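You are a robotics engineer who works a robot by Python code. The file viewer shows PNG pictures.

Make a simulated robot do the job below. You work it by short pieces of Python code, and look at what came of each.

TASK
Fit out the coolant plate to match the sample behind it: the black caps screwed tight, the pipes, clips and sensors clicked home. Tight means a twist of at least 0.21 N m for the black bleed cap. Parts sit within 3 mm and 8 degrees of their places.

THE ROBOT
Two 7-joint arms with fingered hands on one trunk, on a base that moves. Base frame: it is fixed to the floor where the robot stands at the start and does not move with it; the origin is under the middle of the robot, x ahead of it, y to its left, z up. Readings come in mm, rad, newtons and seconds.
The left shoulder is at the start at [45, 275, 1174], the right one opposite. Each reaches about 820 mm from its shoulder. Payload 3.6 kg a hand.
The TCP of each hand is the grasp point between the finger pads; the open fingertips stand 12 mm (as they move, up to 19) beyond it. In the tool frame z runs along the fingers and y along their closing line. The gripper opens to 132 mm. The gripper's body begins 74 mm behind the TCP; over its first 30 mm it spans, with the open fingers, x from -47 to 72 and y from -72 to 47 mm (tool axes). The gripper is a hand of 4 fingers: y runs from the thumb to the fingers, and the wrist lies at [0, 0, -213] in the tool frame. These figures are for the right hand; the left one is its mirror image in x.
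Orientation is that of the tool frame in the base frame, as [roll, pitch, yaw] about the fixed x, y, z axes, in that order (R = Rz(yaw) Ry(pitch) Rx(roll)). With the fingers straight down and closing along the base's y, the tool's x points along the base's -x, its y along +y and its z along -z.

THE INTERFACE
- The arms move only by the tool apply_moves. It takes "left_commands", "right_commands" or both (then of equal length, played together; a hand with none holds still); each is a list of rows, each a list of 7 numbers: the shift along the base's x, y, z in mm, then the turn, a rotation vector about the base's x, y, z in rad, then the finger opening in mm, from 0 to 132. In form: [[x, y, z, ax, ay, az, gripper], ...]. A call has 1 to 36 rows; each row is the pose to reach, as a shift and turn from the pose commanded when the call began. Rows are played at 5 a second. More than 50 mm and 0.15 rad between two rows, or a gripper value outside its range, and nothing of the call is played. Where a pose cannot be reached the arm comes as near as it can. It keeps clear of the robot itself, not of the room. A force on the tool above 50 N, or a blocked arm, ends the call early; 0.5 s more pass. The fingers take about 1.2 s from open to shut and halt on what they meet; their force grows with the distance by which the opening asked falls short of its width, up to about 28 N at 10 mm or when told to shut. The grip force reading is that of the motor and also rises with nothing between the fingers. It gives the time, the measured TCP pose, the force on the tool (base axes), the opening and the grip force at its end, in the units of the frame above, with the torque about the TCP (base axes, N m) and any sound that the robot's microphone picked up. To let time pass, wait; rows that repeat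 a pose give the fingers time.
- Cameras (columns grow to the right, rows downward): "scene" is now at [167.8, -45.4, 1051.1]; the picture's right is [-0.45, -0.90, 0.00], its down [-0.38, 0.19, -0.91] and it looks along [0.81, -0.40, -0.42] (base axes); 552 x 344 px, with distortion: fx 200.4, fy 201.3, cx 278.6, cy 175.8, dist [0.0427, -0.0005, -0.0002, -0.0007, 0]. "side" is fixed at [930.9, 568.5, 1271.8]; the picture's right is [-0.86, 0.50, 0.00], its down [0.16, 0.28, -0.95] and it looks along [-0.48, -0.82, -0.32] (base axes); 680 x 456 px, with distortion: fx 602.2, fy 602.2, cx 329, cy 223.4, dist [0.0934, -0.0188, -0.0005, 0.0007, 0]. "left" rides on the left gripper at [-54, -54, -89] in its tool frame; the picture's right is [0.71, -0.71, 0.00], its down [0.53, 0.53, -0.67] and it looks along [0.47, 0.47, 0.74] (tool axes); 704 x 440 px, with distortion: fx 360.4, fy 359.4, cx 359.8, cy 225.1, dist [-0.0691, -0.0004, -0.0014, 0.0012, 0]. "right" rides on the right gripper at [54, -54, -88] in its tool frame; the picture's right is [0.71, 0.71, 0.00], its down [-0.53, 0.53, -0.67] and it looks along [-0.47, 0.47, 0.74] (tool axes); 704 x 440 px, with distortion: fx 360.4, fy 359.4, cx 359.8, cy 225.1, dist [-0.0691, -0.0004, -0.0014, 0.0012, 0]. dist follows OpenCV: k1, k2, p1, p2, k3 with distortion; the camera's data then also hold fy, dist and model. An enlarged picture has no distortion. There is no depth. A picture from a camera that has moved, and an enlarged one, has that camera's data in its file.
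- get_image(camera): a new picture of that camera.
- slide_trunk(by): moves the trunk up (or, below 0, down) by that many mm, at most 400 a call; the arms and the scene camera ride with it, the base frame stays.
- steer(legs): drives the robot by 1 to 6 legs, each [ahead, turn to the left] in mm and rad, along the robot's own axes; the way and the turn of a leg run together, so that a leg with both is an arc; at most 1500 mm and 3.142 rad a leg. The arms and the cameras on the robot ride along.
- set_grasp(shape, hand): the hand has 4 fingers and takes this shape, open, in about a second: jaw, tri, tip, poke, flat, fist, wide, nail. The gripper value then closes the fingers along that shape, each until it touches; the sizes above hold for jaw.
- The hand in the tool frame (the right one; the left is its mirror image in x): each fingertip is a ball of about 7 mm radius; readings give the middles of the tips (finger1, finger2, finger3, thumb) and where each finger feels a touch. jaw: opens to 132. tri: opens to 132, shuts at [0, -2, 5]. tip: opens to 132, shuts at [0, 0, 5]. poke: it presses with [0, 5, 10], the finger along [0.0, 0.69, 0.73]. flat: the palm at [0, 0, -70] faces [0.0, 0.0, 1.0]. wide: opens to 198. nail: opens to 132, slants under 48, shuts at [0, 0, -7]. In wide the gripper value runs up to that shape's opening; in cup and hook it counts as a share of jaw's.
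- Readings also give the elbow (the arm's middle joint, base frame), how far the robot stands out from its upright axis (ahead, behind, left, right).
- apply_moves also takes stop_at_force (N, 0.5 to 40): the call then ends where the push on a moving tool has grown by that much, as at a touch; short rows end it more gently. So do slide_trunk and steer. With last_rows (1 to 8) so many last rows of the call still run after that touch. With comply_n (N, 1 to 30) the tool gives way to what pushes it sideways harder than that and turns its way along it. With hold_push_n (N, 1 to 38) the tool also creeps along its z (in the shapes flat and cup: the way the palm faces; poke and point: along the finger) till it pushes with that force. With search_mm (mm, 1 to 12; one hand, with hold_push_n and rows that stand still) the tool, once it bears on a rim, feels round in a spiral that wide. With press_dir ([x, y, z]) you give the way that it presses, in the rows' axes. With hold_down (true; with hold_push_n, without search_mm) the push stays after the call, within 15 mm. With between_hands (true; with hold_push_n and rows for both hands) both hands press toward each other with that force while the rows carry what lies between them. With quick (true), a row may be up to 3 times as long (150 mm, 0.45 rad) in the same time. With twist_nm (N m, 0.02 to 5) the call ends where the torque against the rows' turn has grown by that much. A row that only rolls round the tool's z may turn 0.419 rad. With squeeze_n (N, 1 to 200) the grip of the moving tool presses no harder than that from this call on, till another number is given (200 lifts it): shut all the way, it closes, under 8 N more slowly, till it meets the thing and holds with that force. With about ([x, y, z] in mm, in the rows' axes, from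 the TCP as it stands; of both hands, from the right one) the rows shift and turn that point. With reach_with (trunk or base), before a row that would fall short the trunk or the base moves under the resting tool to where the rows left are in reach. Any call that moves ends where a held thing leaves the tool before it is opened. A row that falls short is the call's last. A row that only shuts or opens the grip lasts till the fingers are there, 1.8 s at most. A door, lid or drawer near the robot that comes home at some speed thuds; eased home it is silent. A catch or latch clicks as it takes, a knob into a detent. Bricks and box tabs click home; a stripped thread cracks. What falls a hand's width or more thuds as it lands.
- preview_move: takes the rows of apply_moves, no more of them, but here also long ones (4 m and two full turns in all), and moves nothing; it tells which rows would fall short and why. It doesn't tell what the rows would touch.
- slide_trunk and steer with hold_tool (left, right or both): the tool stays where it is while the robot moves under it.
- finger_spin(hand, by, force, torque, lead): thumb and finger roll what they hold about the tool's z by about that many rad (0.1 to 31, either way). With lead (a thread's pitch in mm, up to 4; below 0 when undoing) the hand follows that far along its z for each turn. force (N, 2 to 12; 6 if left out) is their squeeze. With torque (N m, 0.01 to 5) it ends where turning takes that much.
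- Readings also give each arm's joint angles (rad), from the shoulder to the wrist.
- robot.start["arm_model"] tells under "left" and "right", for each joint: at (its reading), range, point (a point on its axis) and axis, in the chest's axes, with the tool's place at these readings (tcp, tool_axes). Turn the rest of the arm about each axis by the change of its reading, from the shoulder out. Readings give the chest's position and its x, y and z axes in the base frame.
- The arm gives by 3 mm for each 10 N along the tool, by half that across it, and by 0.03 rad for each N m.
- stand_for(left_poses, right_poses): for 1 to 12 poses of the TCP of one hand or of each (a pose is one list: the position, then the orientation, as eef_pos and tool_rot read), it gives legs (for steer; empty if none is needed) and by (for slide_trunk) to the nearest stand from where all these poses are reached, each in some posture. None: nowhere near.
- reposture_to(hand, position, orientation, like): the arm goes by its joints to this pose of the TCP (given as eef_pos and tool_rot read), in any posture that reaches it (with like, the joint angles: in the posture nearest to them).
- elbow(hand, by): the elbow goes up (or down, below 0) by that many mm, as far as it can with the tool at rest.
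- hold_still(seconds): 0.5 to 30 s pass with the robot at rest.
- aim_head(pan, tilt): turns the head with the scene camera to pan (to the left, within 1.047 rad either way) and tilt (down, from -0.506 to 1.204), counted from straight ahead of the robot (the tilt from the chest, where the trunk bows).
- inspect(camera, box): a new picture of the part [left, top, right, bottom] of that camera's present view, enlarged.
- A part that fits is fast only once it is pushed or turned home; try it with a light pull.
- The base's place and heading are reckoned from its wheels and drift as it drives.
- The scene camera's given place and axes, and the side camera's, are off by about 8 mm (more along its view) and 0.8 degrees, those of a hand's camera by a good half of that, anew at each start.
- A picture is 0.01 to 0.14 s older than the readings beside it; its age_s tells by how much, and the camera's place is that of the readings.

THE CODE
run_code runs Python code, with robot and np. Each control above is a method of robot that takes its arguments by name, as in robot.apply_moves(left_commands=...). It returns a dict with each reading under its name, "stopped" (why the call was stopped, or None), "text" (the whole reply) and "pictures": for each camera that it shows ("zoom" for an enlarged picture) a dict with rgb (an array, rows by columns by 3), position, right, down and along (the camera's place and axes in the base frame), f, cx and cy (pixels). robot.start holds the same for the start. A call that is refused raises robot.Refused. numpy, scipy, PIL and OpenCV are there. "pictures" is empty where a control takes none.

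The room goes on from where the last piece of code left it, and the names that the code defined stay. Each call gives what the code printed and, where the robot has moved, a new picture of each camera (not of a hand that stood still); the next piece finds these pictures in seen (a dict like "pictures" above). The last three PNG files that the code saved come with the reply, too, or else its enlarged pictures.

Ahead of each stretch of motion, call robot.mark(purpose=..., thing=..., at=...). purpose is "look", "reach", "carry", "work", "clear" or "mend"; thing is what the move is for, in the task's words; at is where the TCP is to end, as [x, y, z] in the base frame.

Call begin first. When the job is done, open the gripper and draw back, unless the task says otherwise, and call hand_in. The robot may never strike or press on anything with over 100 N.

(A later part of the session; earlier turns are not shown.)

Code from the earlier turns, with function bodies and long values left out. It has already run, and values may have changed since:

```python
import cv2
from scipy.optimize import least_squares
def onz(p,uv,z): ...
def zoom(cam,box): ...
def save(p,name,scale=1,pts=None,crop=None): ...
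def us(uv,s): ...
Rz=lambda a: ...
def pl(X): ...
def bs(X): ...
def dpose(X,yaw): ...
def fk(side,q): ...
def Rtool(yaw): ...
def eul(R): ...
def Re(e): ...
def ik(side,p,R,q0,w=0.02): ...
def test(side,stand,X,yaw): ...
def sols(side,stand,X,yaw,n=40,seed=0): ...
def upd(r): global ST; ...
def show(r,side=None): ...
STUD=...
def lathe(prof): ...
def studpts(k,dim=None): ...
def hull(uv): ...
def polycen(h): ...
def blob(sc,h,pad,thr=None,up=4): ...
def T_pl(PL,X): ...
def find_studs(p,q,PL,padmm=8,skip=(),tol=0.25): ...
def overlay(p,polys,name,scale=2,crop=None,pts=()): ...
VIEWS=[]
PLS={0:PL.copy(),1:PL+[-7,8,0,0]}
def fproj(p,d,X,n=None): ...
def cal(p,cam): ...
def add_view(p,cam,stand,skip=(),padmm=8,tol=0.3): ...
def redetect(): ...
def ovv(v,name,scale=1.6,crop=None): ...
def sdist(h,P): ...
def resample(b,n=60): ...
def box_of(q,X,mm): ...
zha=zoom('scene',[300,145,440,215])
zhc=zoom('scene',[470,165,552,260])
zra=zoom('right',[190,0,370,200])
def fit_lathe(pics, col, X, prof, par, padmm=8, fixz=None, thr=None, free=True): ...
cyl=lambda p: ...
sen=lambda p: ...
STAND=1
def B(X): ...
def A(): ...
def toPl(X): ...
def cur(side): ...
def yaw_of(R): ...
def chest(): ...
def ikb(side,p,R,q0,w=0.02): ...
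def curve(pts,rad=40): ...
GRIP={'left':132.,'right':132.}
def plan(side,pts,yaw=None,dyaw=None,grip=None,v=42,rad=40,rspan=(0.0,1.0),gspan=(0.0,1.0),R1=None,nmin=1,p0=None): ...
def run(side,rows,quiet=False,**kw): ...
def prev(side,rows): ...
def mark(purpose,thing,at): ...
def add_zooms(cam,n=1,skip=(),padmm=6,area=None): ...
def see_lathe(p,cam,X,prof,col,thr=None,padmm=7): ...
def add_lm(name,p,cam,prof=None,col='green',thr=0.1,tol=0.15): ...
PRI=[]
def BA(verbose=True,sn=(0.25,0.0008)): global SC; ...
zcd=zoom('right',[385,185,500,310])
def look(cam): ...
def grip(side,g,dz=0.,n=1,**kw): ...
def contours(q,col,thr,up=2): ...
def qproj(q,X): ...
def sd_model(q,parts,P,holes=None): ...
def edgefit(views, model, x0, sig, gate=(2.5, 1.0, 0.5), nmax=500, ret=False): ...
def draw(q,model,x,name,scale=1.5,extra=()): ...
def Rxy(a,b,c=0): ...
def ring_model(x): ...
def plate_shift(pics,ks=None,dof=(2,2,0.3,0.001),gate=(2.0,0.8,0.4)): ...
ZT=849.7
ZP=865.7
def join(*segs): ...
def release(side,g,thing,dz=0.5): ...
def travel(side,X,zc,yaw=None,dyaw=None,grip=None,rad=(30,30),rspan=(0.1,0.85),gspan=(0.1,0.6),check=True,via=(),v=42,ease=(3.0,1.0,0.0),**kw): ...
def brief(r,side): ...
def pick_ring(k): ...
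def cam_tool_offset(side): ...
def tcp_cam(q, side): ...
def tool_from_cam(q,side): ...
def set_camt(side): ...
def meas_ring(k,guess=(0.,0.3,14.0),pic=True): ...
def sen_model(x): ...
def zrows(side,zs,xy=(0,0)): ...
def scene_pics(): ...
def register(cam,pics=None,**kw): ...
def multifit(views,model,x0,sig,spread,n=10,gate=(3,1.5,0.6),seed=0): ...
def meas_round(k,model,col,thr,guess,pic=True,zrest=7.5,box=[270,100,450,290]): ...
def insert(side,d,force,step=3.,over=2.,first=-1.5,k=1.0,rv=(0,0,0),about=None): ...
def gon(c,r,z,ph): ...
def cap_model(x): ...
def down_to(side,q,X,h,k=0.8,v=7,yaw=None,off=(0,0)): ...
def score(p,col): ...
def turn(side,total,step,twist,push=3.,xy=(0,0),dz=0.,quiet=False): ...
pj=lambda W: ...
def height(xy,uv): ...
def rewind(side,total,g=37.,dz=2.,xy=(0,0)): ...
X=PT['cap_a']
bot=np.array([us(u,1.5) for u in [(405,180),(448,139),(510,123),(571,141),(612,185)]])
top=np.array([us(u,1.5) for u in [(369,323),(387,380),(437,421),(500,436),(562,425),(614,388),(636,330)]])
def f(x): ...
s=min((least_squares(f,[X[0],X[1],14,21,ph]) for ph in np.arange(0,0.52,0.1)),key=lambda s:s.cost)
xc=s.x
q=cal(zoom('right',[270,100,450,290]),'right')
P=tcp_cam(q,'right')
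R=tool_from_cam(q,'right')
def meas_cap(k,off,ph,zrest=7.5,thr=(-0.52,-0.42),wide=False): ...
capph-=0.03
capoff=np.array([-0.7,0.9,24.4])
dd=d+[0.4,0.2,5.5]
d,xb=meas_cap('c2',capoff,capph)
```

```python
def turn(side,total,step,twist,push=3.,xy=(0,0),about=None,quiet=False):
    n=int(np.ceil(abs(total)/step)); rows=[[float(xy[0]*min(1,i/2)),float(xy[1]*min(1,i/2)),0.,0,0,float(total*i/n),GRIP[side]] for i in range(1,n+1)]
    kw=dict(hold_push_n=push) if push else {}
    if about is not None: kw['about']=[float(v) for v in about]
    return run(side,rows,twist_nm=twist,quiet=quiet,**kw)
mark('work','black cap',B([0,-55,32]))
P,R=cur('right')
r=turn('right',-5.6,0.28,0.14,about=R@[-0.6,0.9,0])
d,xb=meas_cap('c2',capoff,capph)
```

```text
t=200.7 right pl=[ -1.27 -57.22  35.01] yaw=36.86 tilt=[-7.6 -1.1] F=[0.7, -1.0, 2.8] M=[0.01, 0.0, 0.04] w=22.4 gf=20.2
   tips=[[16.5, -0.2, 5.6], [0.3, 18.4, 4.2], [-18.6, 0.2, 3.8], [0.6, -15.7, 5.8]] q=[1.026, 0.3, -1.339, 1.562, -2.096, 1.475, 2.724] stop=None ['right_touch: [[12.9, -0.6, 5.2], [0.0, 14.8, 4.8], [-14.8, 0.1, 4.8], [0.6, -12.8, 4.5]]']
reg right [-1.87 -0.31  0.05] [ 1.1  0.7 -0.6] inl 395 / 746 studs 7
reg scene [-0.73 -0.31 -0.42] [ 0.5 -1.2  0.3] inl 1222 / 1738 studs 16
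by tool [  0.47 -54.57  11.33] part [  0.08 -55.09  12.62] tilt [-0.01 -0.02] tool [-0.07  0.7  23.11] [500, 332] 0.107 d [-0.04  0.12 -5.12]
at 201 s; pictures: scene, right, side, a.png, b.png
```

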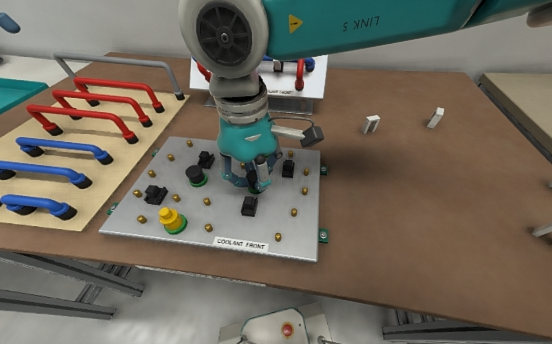

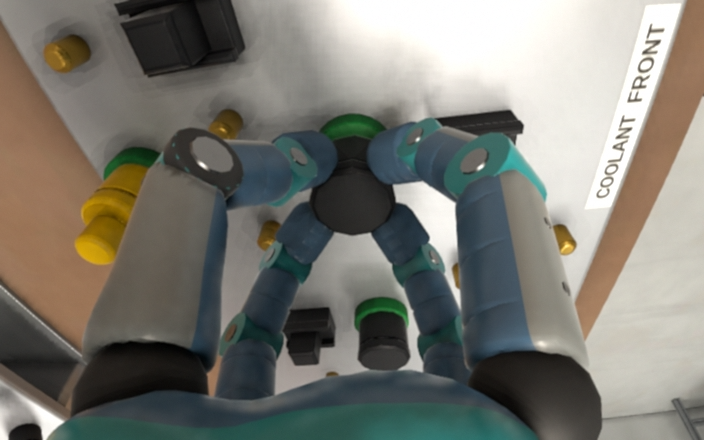

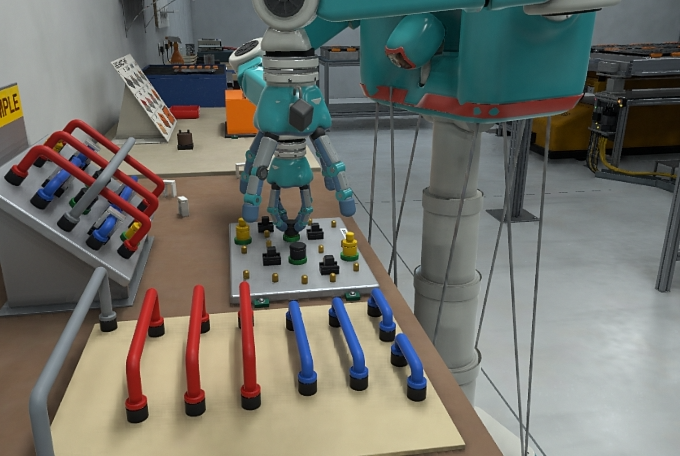

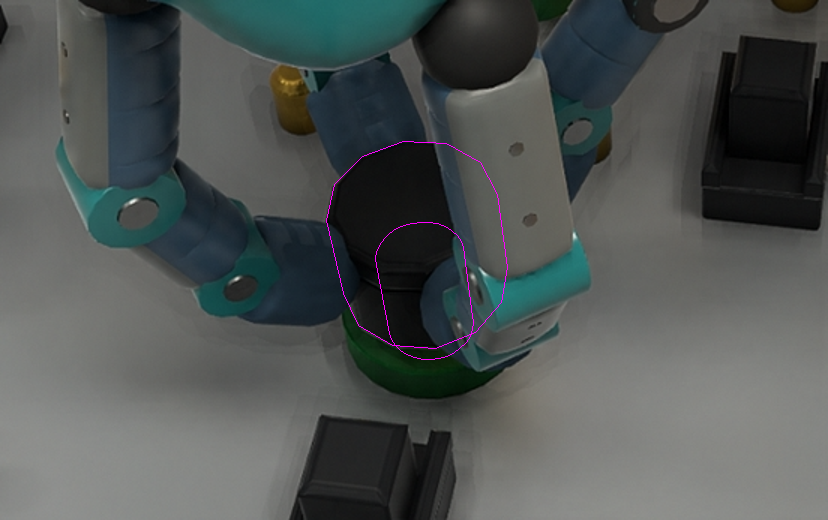

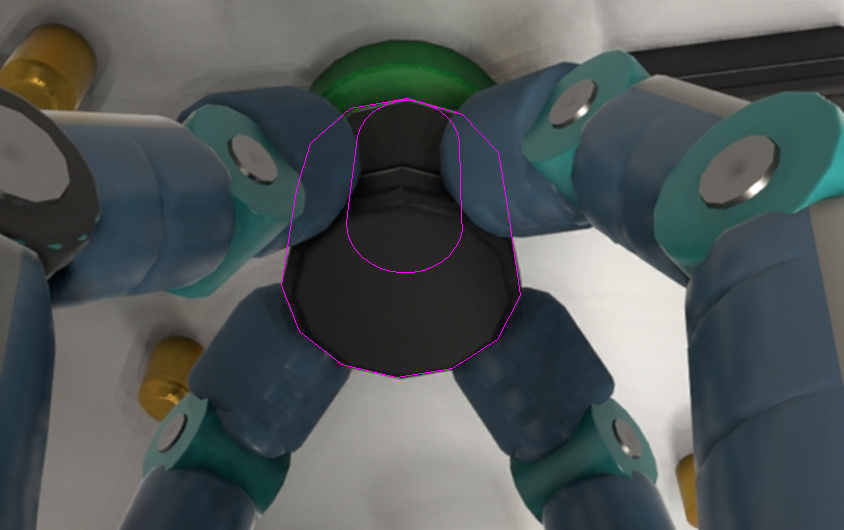

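```python
def regrip(k,back,zcap):
    rewind('right',back,dz=2.5)
    fr=register('right',sig=(2,2,1,0.002,0.002,0.002),gate=(3.5,2,1.0,0.5)); q=fr(zoom('right',[270,100,450,290])); pp=toPl(tcp_cam(q,'right')); print('tcp',pp)
    vd=Rz(-A())@q['along']; vd=vd[:2]/np.linalg.norm(vd[:2])
    e=np.clip(np.array(STUD[k])+0.6*vd-pp[:2],-2,2)*0.8; sh=Rz(A())@np.r_[e,0]
    return run('right',[[float(sh[0]),float(sh[1]),float(np.clip(zcap+24.5-pp[2],-1.5,1.8)),0,0,0,0.]]*3,squeeze_n=20)
regrip('c2',5.24,12.4); r=turn('right',-5.24,0.28,0.14)
if r['stopped'] is None:
    regrip('c2',5.24,10.7); r=turn('right',-5.24,0.28,0.14)
d,xb=meas_cap('c2',np.array([0,0,24.]),capph)
```

```text
t=205.1 right pl=[ -1.06 -57.78  33.41] yaw=-22.50 tilt=[-3.4  6. ] F=[-0.6, 0.2, 0.1] M=[0.02, 0.01, 0.02] w=38.0 gf=0.1
   tips=[[24.8, 0.4, 5.4], [-0.5, 25.2, 4.8], [-26.1, 0.2, 5.2], [-0.3, -25.3, 5.0]] q=[1.428, 0.298, -1.812, 1.555, -1.719, 1.035, -2.372] stop=None []
reg right [-2.83 -0.59 -0.44] [-0.4 -1.  -0.2] inl 526 / 800 studs 10
tcp [  0.93 -55.34  35.57]
t=206.2 right pl=[ -0.25 -55.43  36.51] yaw=-22.79 tilt=[-5.5  5.3] F=[-0.7, 0.8, -0.3] M=[0.0, 0.06, -0.01] w=24.0 gf=14.2
   tips=[[19.2, 0.1, 5.1], [-0.5, 18.4, 3.9], [-19.2, -0.1, 5.1], [-0.2, -18.3, 4.6]] q=[1.433, 0.3, -1.808, 1.56, -1.716, 1.038, -2.365] stop=None ['right_mean force: [-0.42, 0.29, 0.25]', 'right_touch: [[14.2, -0.1, 4.9], [-0.8, 14.4, 5.4], [-14.5, 0.3, 5.8], [-0.3, -13.3, 5.2]]']
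t=210.5 right pl=[ -0.51 -57.24  33.61] yaw=36.86 tilt=[-8.4 -5.5] F=[0.5, -0.1, 3.0] M=[0.0, 0.05, 0.04] w=23.4 gf=20.0
   tips=[[17.1, 0.0, 5.3], [0.3, 18.0, 4.2], [-18.3, -0.5, 3.8], [0.1, -16.9, 5.0]] q=[0.99, 0.288, -1.297, 1.559, -2.136, 1.508, 2.702] stop=None ['right_touch: [[14.1, 0.4, 4.6], [0.1, 15.9, 3.4], [-13.0, 0.0, 3.1], [0.5, -12.8, 5.2]]']
t=214.9 right pl=[ -0.23 -57.14  33.71] yaw=-22.28 tilt=[-2.6  2.5] F=[-0.3, -0.3, 0.4] M=[0.03, -0.04, -0.02] w=36.4 gf=0.1
   tips=[[25.2, 0.0, 4.8], [0.0, 24.8, 4.3], [-25.0, 0.2, 6.2], [-0.7, -24.8, 4.9]] q=[1.421, 0.3, -1.805, 1.557, -1.73, 1.04, -2.374] stop=None []
reg right [-2.91  1.23 -1.24] [ 0.7 -1.2  0.4] inl 541 / 809 studs 11
tcp [  0.8  -55.63  34.75]
t=217.0 right pl=[ -0.36 -57.08  33.61] yaw=-22.62 tilt=[-4.   2.4] F=[3.1, -1.3, -3.7] M=[-0.01, -0.04, -0.02] w=23.1 gf=19.9
   tips=[[17.7, -0.1, 4.9], [0.5, 19.1, 5.0], [-17.8, 0.1, 4.9], [0.0, -16.6, 4.6]] q=[1.421, 0.3, -1.805, 1.559, -1.731, 1.042, -2.367] stop=None ['right_mean force: [0.91, -0.46, -0.69]', 'right_touch: [[14.7, -0.3, 5.3], [0.6, 14.7, 5.5], [-14.3, 0.1, 5.1], [-0.2, -12.6, 5.2]]']
t=221.2 right pl=[  1.18 -56.06  29.91] yaw=36.75 tilt=[-3.2 -9.2] F=[2.5, -0.8, 2.4] M=[-0.02, -0.02, 0.02] w=23.8 gf=20.3
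   tips=[[17.7, -0.1, 4.9], [-0.2, 18.5, 4.9], [-16.9, 0.1, 4.9], [-0.2, -16.8, 4.4]] q=[0.955, 0.279, -1.265, 1.553, -2.175, 1.525, 2.683] stop=None ['right_touch: [[14.5, 0.0, 5.1], [-0.6, 15.2, 5.2], [-14.2, 0.2, 4.6], [-0.2, -12.5, 3.4]]']
reg right [-2.46 -0.56 -0.27] [ 0.5  0.8 -1. ] inl 386 / 720 studs 6
reg scene [-0.63 -0.05 -0.17] [-0.2 -0.8  0.4] inl 1198 / 1675 studs 15
by tool [  0.91 -54.59   7.75] part [  0.16 -54.88   8.84] tilt [ 0.01 -0.02] tool [ 0.76  0.22 22.91] [500, 305] 0.139 d [-0.19 -0.06 -1.34]
at 221 s; pictures: scene, right, side, a.png, b.png
```

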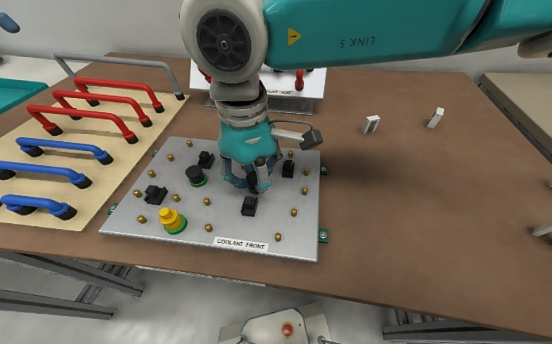

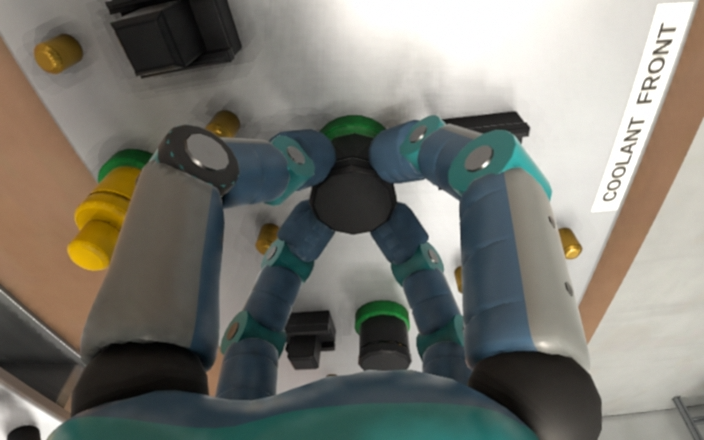

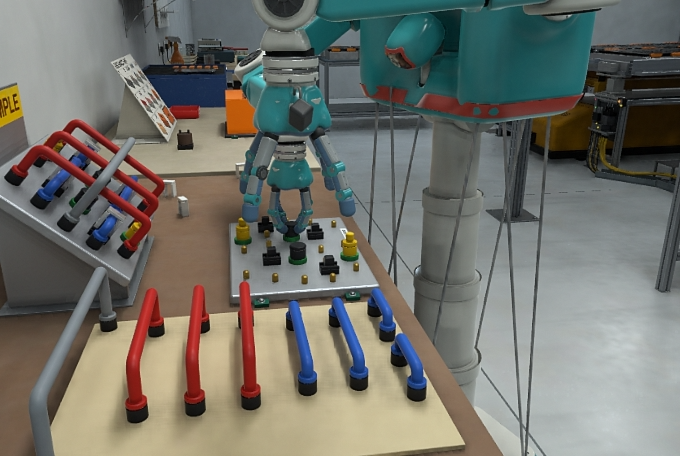

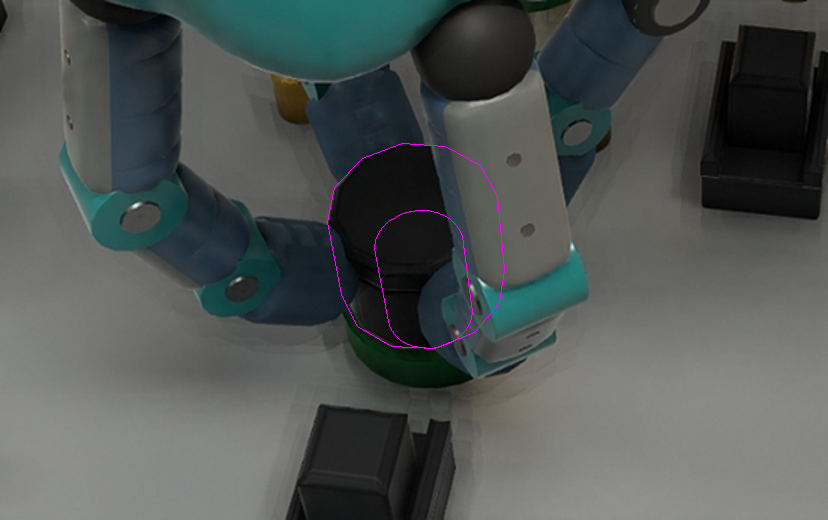

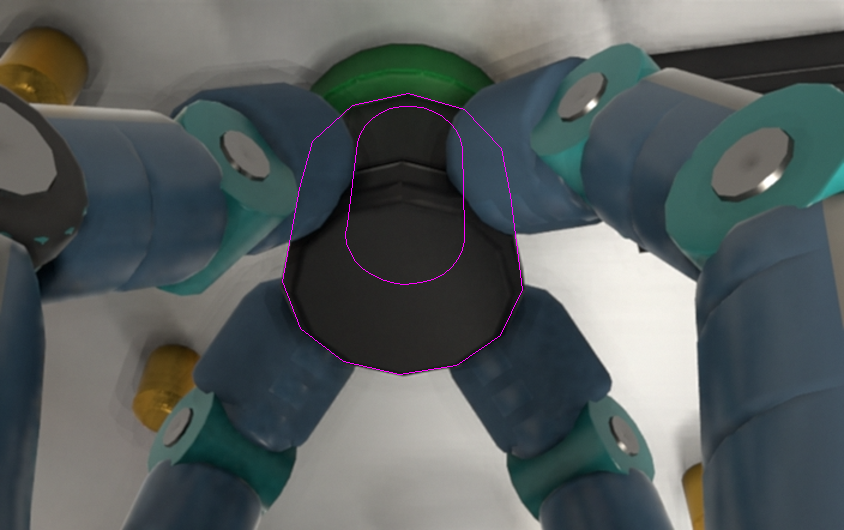

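```python
regrip('c2',4.19,9.0)
angs=list(np.arange(1,10)*0.24)+list(2.16+np.arange(1,23)*0.1)
r=run('right',[[0,0,0,0,0,float(-a),0.] for a in angs],twist_nm=0.24,hold_push_n=3); print(r['stopped'])
```

```text
t=225.7 right pl=[ -0.3  -56.41  28.51] yaw=-82.67 tilt=[-3.3  3.5] F=[-0.4, 1.2, -0.9] M=[-0.01, -0.01, -0.02] w=37.5 gf=0.0
   tips=[[24.9, 0.2, 5.4], [0.3, 25.0, 3.9], [-26.0, 0.4, 5.4], [-0.8, -24.9, 5.1]] q=[1.353, 0.305, -1.738, 1.545, -1.789, 1.105, -1.34] stop=None []
reg right [-1.69 -0.02 -0.85] [ 0.5  0.3 -1.1] inl 266 / 480 studs 6
tcp [  0.59 -56.65  29.97]
t=226.7 right pl=[ -2.17 -54.88  31.01] yaw=-82.78 tilt=[-4.2  3.7] F=[0.4, 0.7, 0.0] M=[0.01, -0.01, 0.01] w=22.4 gf=19.8
   tips=[[19.2, -0.4, 4.9], [0.1, 19.1, 5.1], [-18.1, 0.5, 5.4], [0.7, -17.7, 4.8]] q=[1.354, 0.304, -1.735, 1.545, -1.785, 1.108, -1.337] stop=None ['right_mean force: [0.11, 0.09, 0.6]', 'right_touch: [[13.5, 0.6, 4.4], [0.0, 15.2, 5.5], [-13.6, 0.0, 5.3], [-0.4, -12.9, 4.9]]']
t=231.5 right pl=[ -1.23 -55.38  25.31] yaw=90.26 tilt=[ 2.9 -9.2] F=[0.3, -0.6, 2.7] M=[0.0, 0.01, 0.16] w=23.5 gf=20.1
   tips=[[17.5, -0.3, 3.7], [0.0, 16.9, 4.9], [-15.9, -0.2, 4.5], [-0.2, -16.0, 4.0]] q=[1.054, 0.304, -1.396, 1.545, -2.077, 1.403, 1.808] stop=stopped in row 21 (right hand): the torque grew by the amount asked; the commanded pose is now the measured on ['right_touch: [[13.4, 0.5, 2.3], [0.5, 13.8, 4.3], [-13.2, -0.3, 3.0], [0.2, -13.5, 2.7]]']
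stopped in row 21 (right hand): the torque grew by the amount asked; the commanded pose is now the measured one
at 232 s; pictures: scene, right, side, 414_zoom.png
```

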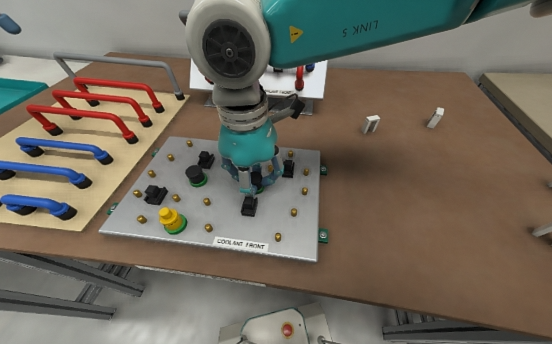

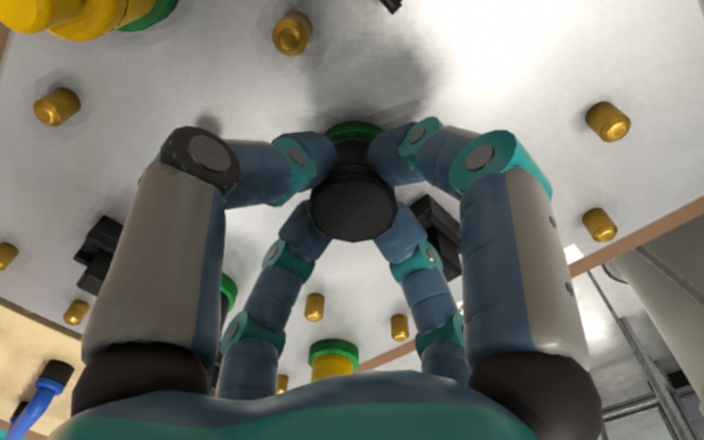

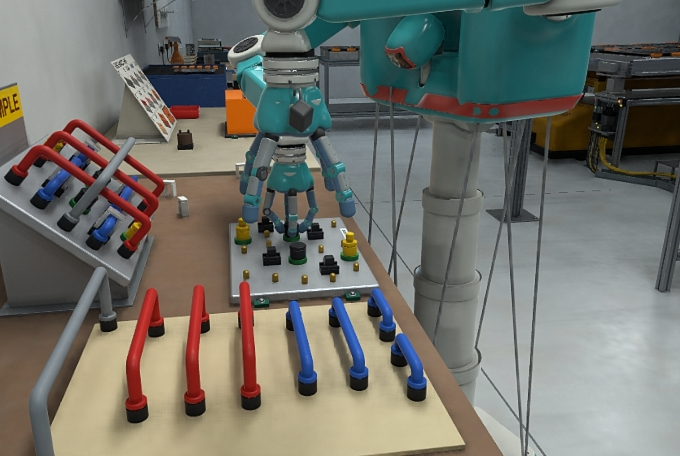

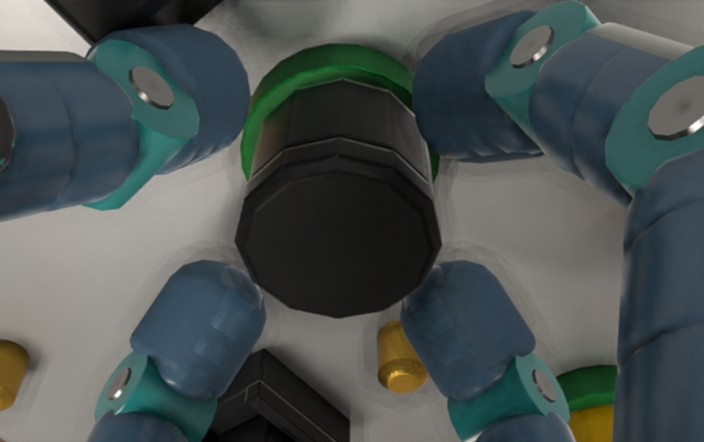

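```python
r=run('right',[[0,0,0.5,0,0,-a,0.] for a in (0.015,0.03,0.042,0.042,0.042)],twist_nm=0.2); print(r['stopped'])
```

```text
t=233.4 right pl=[ -1.23 -55.38  25.51] yaw=88.43 tilt=[ 6.4 -5.5] F=[0.7, -0.7, 0.4] M=[0.03, -0.03, 0.32] w=23.5 gf=20.2
   tips=[[17.5, -0.3, 3.7], [0.0, 16.9, 4.9], [-15.9, -0.2, 4.5], [-0.2, -16.0, 4.0]] q=[1.049, 0.304, -1.391, 1.545, -2.079, 1.407, 1.838] stop=None ['right_mean force: [0.84, -1.04, 0.19]', 'right_touch: [[13.7, -0.2, 2.8], [0.2, 14.1, 3.9], [-13.0, 0.1, 2.2], [-0.4, -12.8, 3.0]]']
None
at 233 s; pictures: scene, side
```

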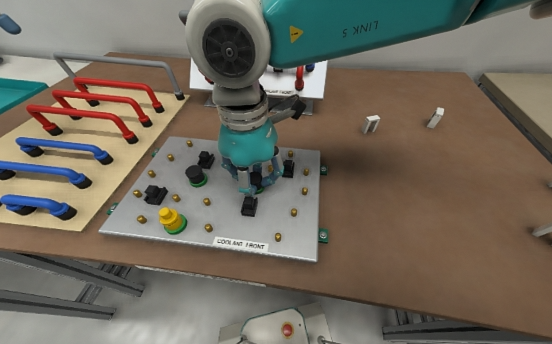

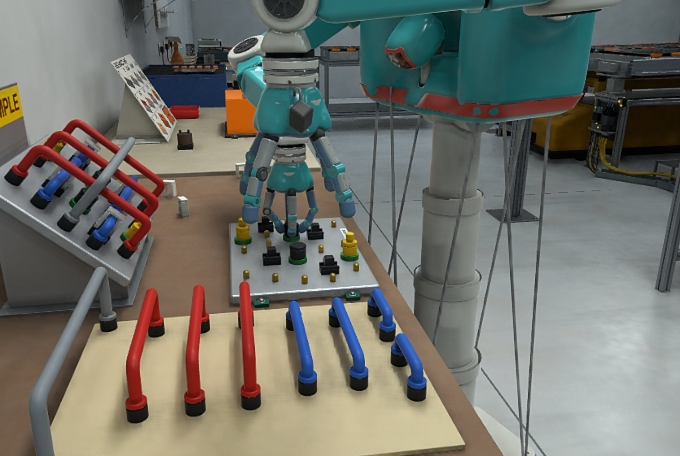

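```python
def boxp(x0,x1,y0,y1,z0,z1): return np.array([[a,b,c] for a in (x0,x1) for b in (y0,y1) for c in (z0,z1)],float)
CLP=np.array([15.5,7.5,42.,8.,6.])  # half length, half width, height, half gap, bar thickness
def clip_parts(c):
    L,W,H,G,t=c; return [boxp(-L,-G,-W,W,0,H-t),boxp(G,L,-W,W,0,H-t),np.vstack([boxp(-L,L,-W,W,H-t,H-1),boxp(-L+1,L-1,-W+1,W-1,H-1,H)])]
def clip_model(x,c=None):
    R=Rxy(x[3],x[4])@Rz(x[5]); o=np.array([0,0,38.])
    return [(W-o)@R.T+o+x[:3] for W in clip_parts(CLP if c is None else c)],None
_score2=score
def score(p,col):
    if col=='clip':
        a=cv2.GaussianBlur(p['rgb'].astype(np.float32),(0,0),0.6); R_,B_=a[...,0],a[...,2]
        return (B_+3)/(R_+3)
    return _score2(p,col)
qd=cal(zcd,'right'); qa_=cal(zha,'scene'); qr_=cal(zra,'right'); qc_=cal(zhc,'scene')
def top_yaw(q,c4,s):
    W=np.array([onz(q,us(u,s),ZT+42) for u in c4]); e=W[1]-W[0]+W[2]-W[3]; return W.mean(0),np.arctan2(e[1],e[0]),np.linalg.norm(W[1]-W[0]),np.linalg.norm(W[2]-W[1])
CL={}
for k,q,c4,s in [('clip_d',qd,[(433,240),(537,332),(472,372),(367,285)],1.5),('clip_b',qr_,[(298,341),(378,336),(388,378),(308,380)],1.6),('clip_a',qr_,[(664,627),(718,666),(699,687),(645,650)],1.6)]:
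    c,y,l,w=top_yaw(q,c4,s); print(k,toPl(c),np.degrees(y-A()),l,w); CL[k]=np.r_[c[:2],ZT,0,0,y]
vs={'clip_d':[qd],'clip_b':[qr_,qa_],'clip_a':[qr_,qa_]}
for k in vs:
    views=[(q,contours(q,'clip',0.74)) for q in vs[k]]
    x,info=edgefit(views,lambda x:clip_model(x[:6],x[6:]),np.r_[CL[k],CLP],[2,2,0.4,.002,.002,.1,2,2,3,2,2],gate=(3,1.5,0.7)); print(k,toPl(x[:3]),np.degrees(x[5]-A()),x[6:],info['mad'],info['n']); CL[k]=x[:6]
    if k!='clip_b': draw(vs[k][-1],lambda x:clip_model(x[:6],x[6:]),x,{'clip_d':'a.png','clip_a':'b.png'}[k],1.5)
save(zhc,'c.png',1.5)
```

```text
clip_d [ -17.32 -513.06   25.91] -135.8036460956487 26.75984819366347 12.744952886842002
clip_b [ 252.81 -439.68   25.91] 158.05499975261142 26.66303624284255 14.006504330459345
clip_a [ 210.48 -289.13   25.91] 112.8096212052158 26.869581219221818 13.331249141247637
clip_d [ -21.46 -514.1   -15.95] -135.65505830247125 [14.07  6.89 38.55  7.95  5.84] 0.042 [500]
clip_b [ 255.52 -438.68  -15.96] 157.51965209226535 [14.02  6.9  38.21  7.78  6.47] 0.095 [432, 384]
clip_a [ 212.87 -286.11  -15.77] 112.19148821752064 [13.77  6.98 38.62  8.04  5.77] 0.098 [395, 500]
at 233 s; pictures: a.png, b.png, c.png
```

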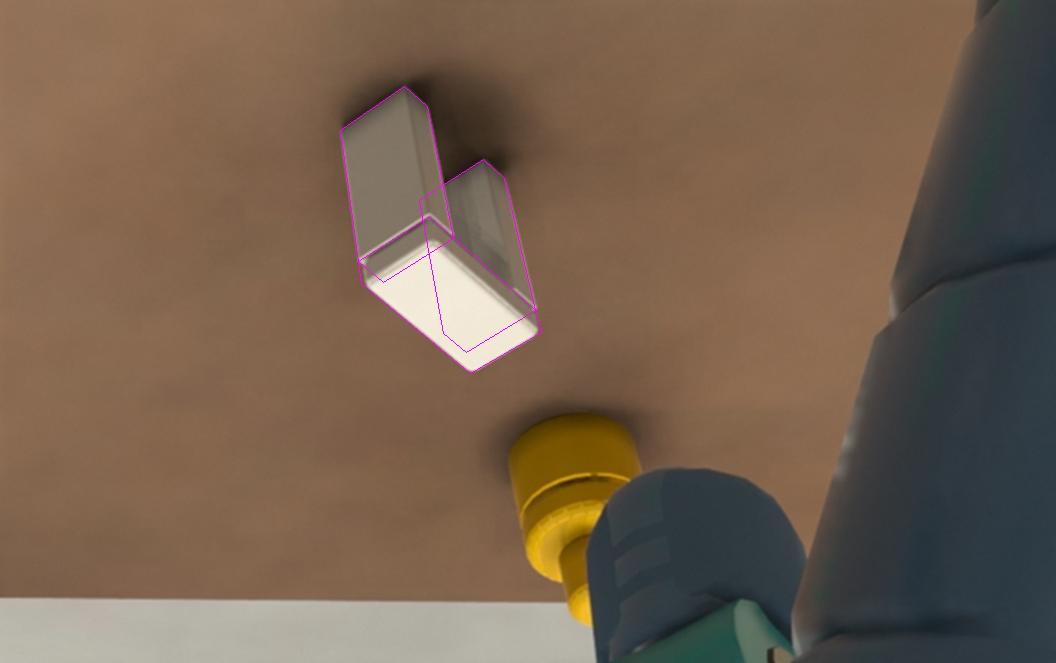

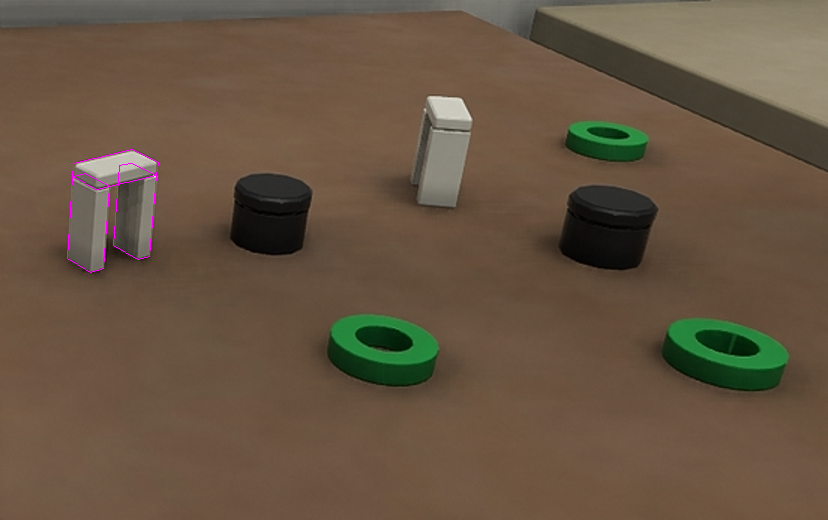

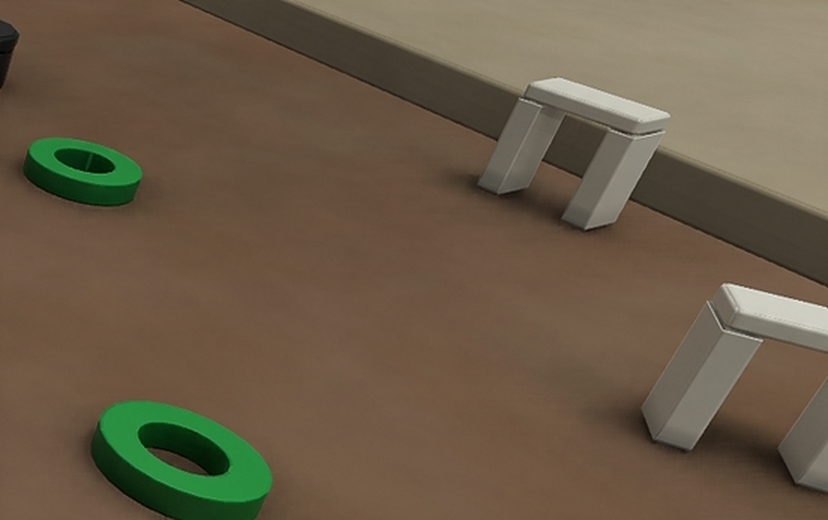

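```python
CLP=np.array([14.,7.,38.5,8.,6.])
c=onz(qc_,us((596,100),1.5),ZT+38.5); e=onz(qc_,us((658,117),1.5),ZT+38.5)-onz(qc_,us((543,81),1.5),ZT+38.5)
x,info=edgefit([(qc_,contours(qc_,'clip',0.8))],clip_model,np.r_[c[:2],ZT,0,0,np.arctan2(e[1],e[0])],[3,3,0.3,.002,.002,.2],gate=(4,2,0.8)); CL['clip_c']=x; print(toPl(x[:3]),np.degrees(x[5]-A()),info)
mark('clear','black cap',cur('right')[0]+[0,0,40])
run('right',[[0,0,1,0,0,0,33.],[0,0,4,0,0,0,33.]],quiet=True)
X=CL['clip_a'][:3]; mark('reach','white clip',X+[0,0,90])
r=travel('right',np.r_[X[:2],ZT+90],ZP+76,yaw=CL['clip_a'][5],grip=44,rad=(15,1),ease=())
zlp=zoom('left',[165,0,420,190]); zhp=zoom('scene',[0,120,130,230]); zhq=zoom('scene',[0,45,195,150])
save(zlp,'a.png',1.5); save(zhp,'b.png',2); save(zhq,'c.png',2)
```

```text
[  80.74 -591.27  -15.97] 190.8939417520848 {'n': [500], 'mad': 0.115, 'sd': array([0.12, 0.59, 0.2 , 0.  , 0.  , 0.  ])}
t=236.9 right pl=[ 211.14 -287.22   74.21] yaw=111.86 tilt=[-2.   0.6] F=[0.2, -0.3, 0.0] M=[-0.01, 0.0, -0.01] w=44.0 gf=0.1
   tips=[[27.4, 0.3, 3.9], [0.5, 28.2, 5.1], [-27.8, 0.2, 4.7], [-0.2, -28.4, 5.5]] q=[1.031, 0.944, -1.272, 1.485, -1.775, 1.281, 0.726] stop=None []
at 237 s; pictures: scene, right, side, a.png, b.png, c.png
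```

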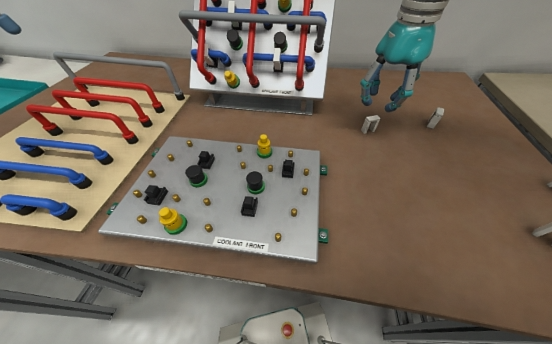

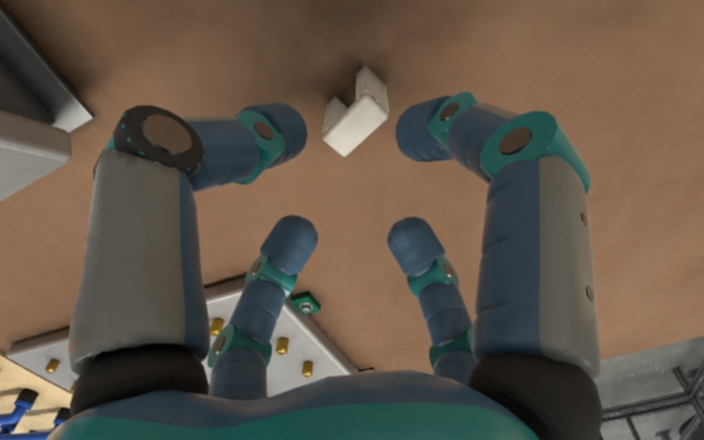

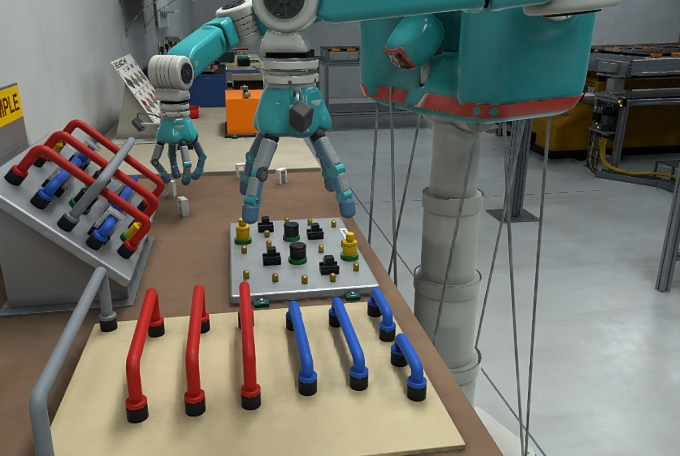

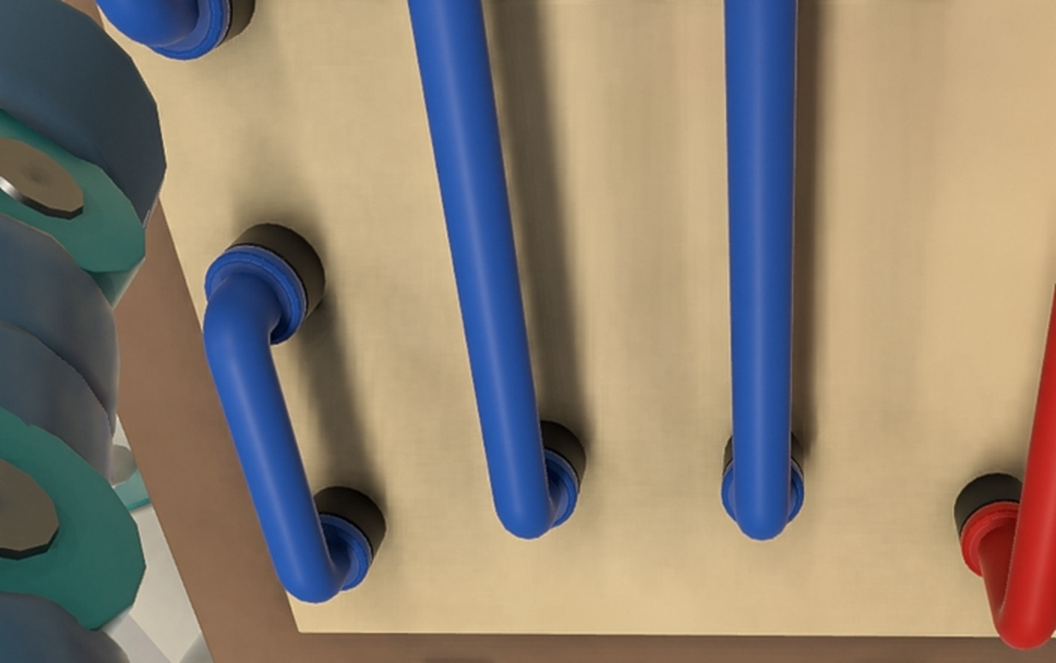

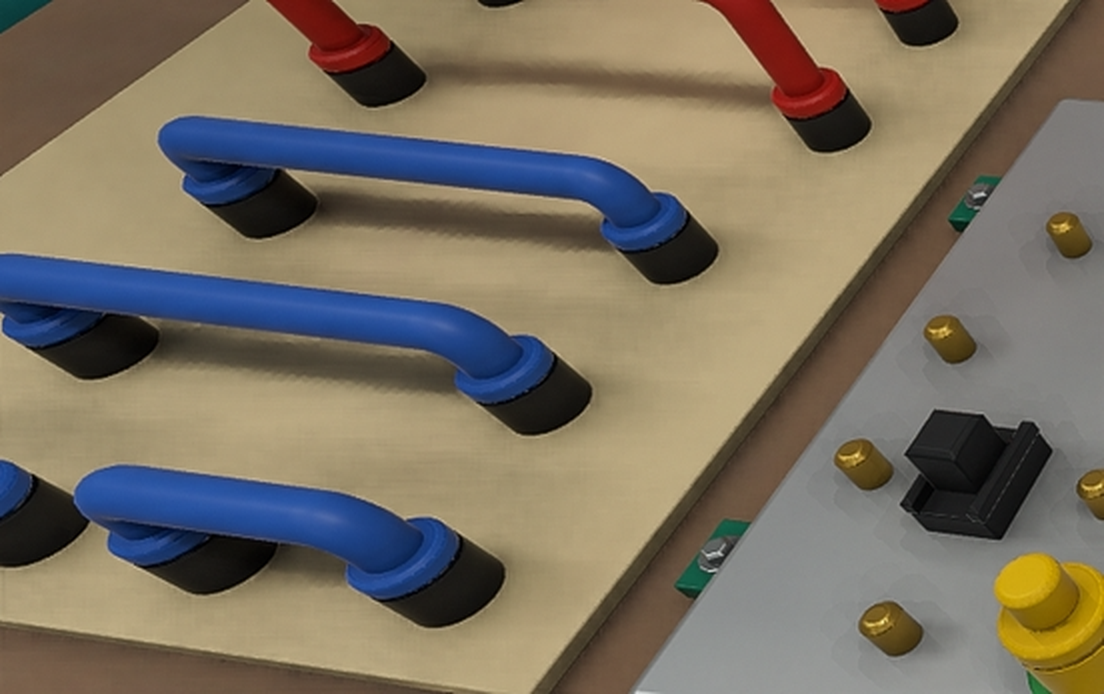

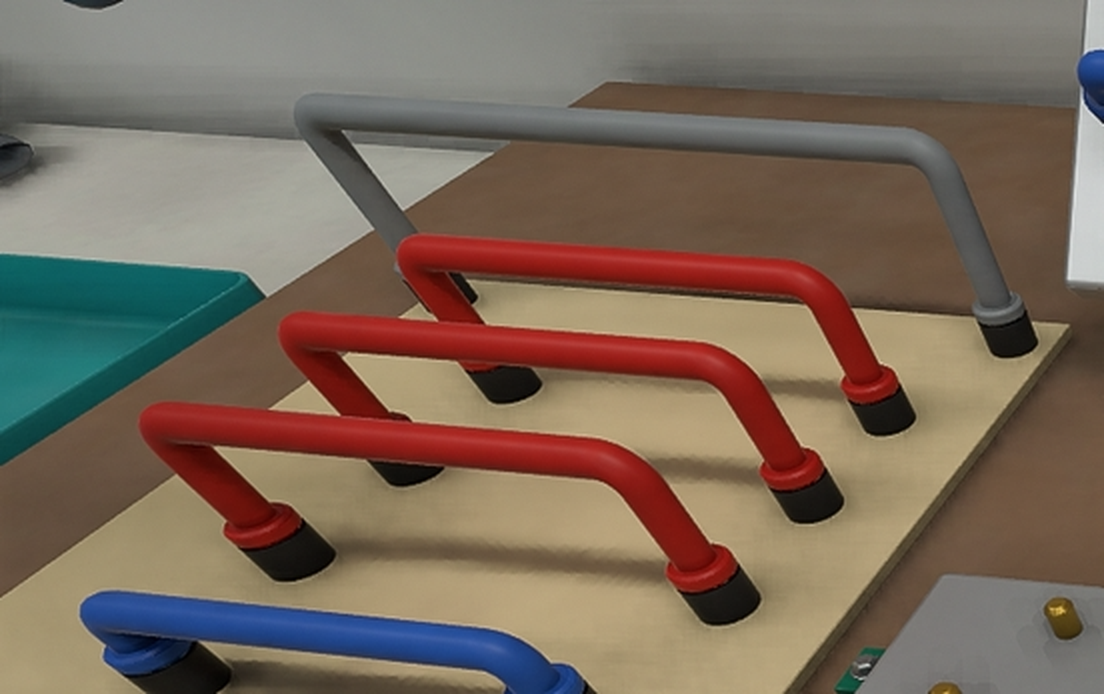

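```python
add_view(zoom('left',[235,215,425,370]),'left',1,skip=('c1','c2','sB','sF','bFLr','r2f','bBRr','r3b'),padmm=6,tol=0.15); print(list(VIEWS[-1]['obs']))
for p_ in scene_pics(): add_view(p_,'scene',1,skip=('c1','c2','sB','sF'),padmm=5,tol=0.15)
PRI.append(lambda P,L:[(P[1][2]-865.7)/0.5,(L['ring_b'][2]-849.7)/0.5])
BA(1,sn=(0.7,0.0013))
for s_ in ('left','right'): set_camt(s_)
PIP={'sb':dict(a=35,h=34.),'lb':dict(a=75,h=34.),'red':dict(a=90,h=60.),'grey':dict(a=145,h=82.)}
PD=np.array([7.,12.,11.,14.,19.])  # tube radius, bend radius, collar radius, collar bottom, collar top
T16=np.linspace(0,2*np.pi,20,endpoint=False)
def pipe_parts(a,h,D):
    rt,rb,rc,z0,z1=D; out=[]
    def ringat(c,t):
        n1=np.array([0,1.,0]); n2=np.cross(t,n1); return c+rt*(np.outer(np.cos(T16),n1)+np.outer(np.sin(T16),n2))
    out.append(np.vstack([ringat(np.array([s*(a-rb),0,h]),np.array([1.,0,0])) for s in (-1,1)]))
    for s in (-1,1):
        rs=[ringat(np.array([s*(a-rb+rb*np.sin(t)),0,h-rb+rb*np.cos(t)]),np.array([s*np.cos(t),0,-np.sin(t)])) for t in np.linspace(0,np.pi/2,4)]
        rs.append(ringat(np.array([s*a,0,z1-1]),np.array([0,0,-1.])))
        out+=[np.vstack(rs[i:i+2]) for i in range(4)]
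        out.append(lathe([(rc,z0),(rc,z1-1),(rc-1,z1)])+[s*a,0,0])
    return out
def pipe_T(x,h,W):
    R=Rxy(x[3],x[4])@Rz(x[5]); o=np.array([0,0,h]); return (np.atleast_2d(W)-o)@R.T+o+x[:3]
def pipe_model(kind):
    parts=pipe_parts(PIP[kind]['a'],PIP[kind]['h'],PD)
    return lambda x:([pipe_T(x,PIP[kind]['h'],W) for W in parts],None)
ZB=ZT+3
fl=register('left',pics=[zoom('left',[235,215,425,370])]); fh=register('scene')
ql,qh1,qh2=fl(zlp),fh(zhp),fh(zhq)
g0={'sA':('sb',(-92,282)),'sB':('sb',(-92,413)),'l1':('lb',(-30,343)),'l2':('lb',(30,343)),'rA':('red',(95,343)),'rB':('red',(156,343)),'rC':('red',(217,343)),'G':('grey',(283,371))}
PP={k:np.r_[B([*v[1],0])[:2],ZB,0,0,A()+np.pi/2] for k,v in g0.items()}
vs=[(q,contours(q,'blue',0.6)) for q in (ql,qh1)]
for k in ('sA','l2'):
    a=PIP[g0[k][0]]['a']
    def m(x): return [pipe_T(x,x[6],W) for W in pipe_parts(x[12],x[6],x[7:12])],None
    x,info=edgefit(vs,m,np.r_[PP[k],34,PD,a],[4,4,0.5,.003,.003,.03,4,1,3,1,3,3,1],gate=(6,3,1.5,0.7),nmax=400); print(k,toPl(x[:3]),np.degrees(x[5]-A()),x[6:],info['mad'])
    draw(qh1,m,x,'a.png' if k=='sA' else 'b.png',2)
draw(ql,m,x,'c.png',1.5)
```

```text
['r1b', 'r1f', 'r2b', 'r3f', 'bBLl', 'bBLr', 'bBRl', 'bFLl', 'bFRl', 'bFRr', 'gl', 'gr']
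scene [ 2.32  3.69 -3.81] [-0.23 -0.03 -0.59] sd [0.54 0.51 0.56] [0.05 0.06 0.06]
right [3.15 5.72 0.7 ] [-0.45  0.17  0.41] sd [0.37 0.44 0.46] [0.05 0.06 0.06]
left [0.05 1.15 1.67] [0.07 0.44 0.18] sd [0.67 0.58 0.72] [0.06 0.07 0.07]
plate 0 [ 468.62 -338.68  865.54] -21.111 sd [0.68 0.69 0.61] 0.087
plate 1 [ 460.21 -331.47  865.66] -21.019 sd [0.31 0.29 0.37] 0.064
scale 1.0 0.0011 {'ring_a': array([ 455.45, -704.97,  849.77]), 'ring_b': array([ 402.67, -796.89,  849.7 ]), 'ring_d': array([ 541.05, -945.76,  849.76]), 'ring_c': array([ 314.12, -681.02,  849.94])}
reg left [0.13 0.22 0.68] [-0.8  0.  -0.2] inl 1060 / 1360 studs 17
reg scene [-0.33 -0.36 -0.39] [ 1.  -1.   0.5] inl 1504 / 2139 studs 18
sA [-90.32 279.56 -12.64] 90.19427329271366 [39.2   6.38  8.28 10.27 18.25 23.98 34.94] 0.097
l2 [ 29.91 339.67 -12.67] 89.98554301044146 [38.07  6.33  7.58 10.35 17.53 23.35 74.97] 0.074
at 237 s; pictures: a.png, b.png, c.png
```

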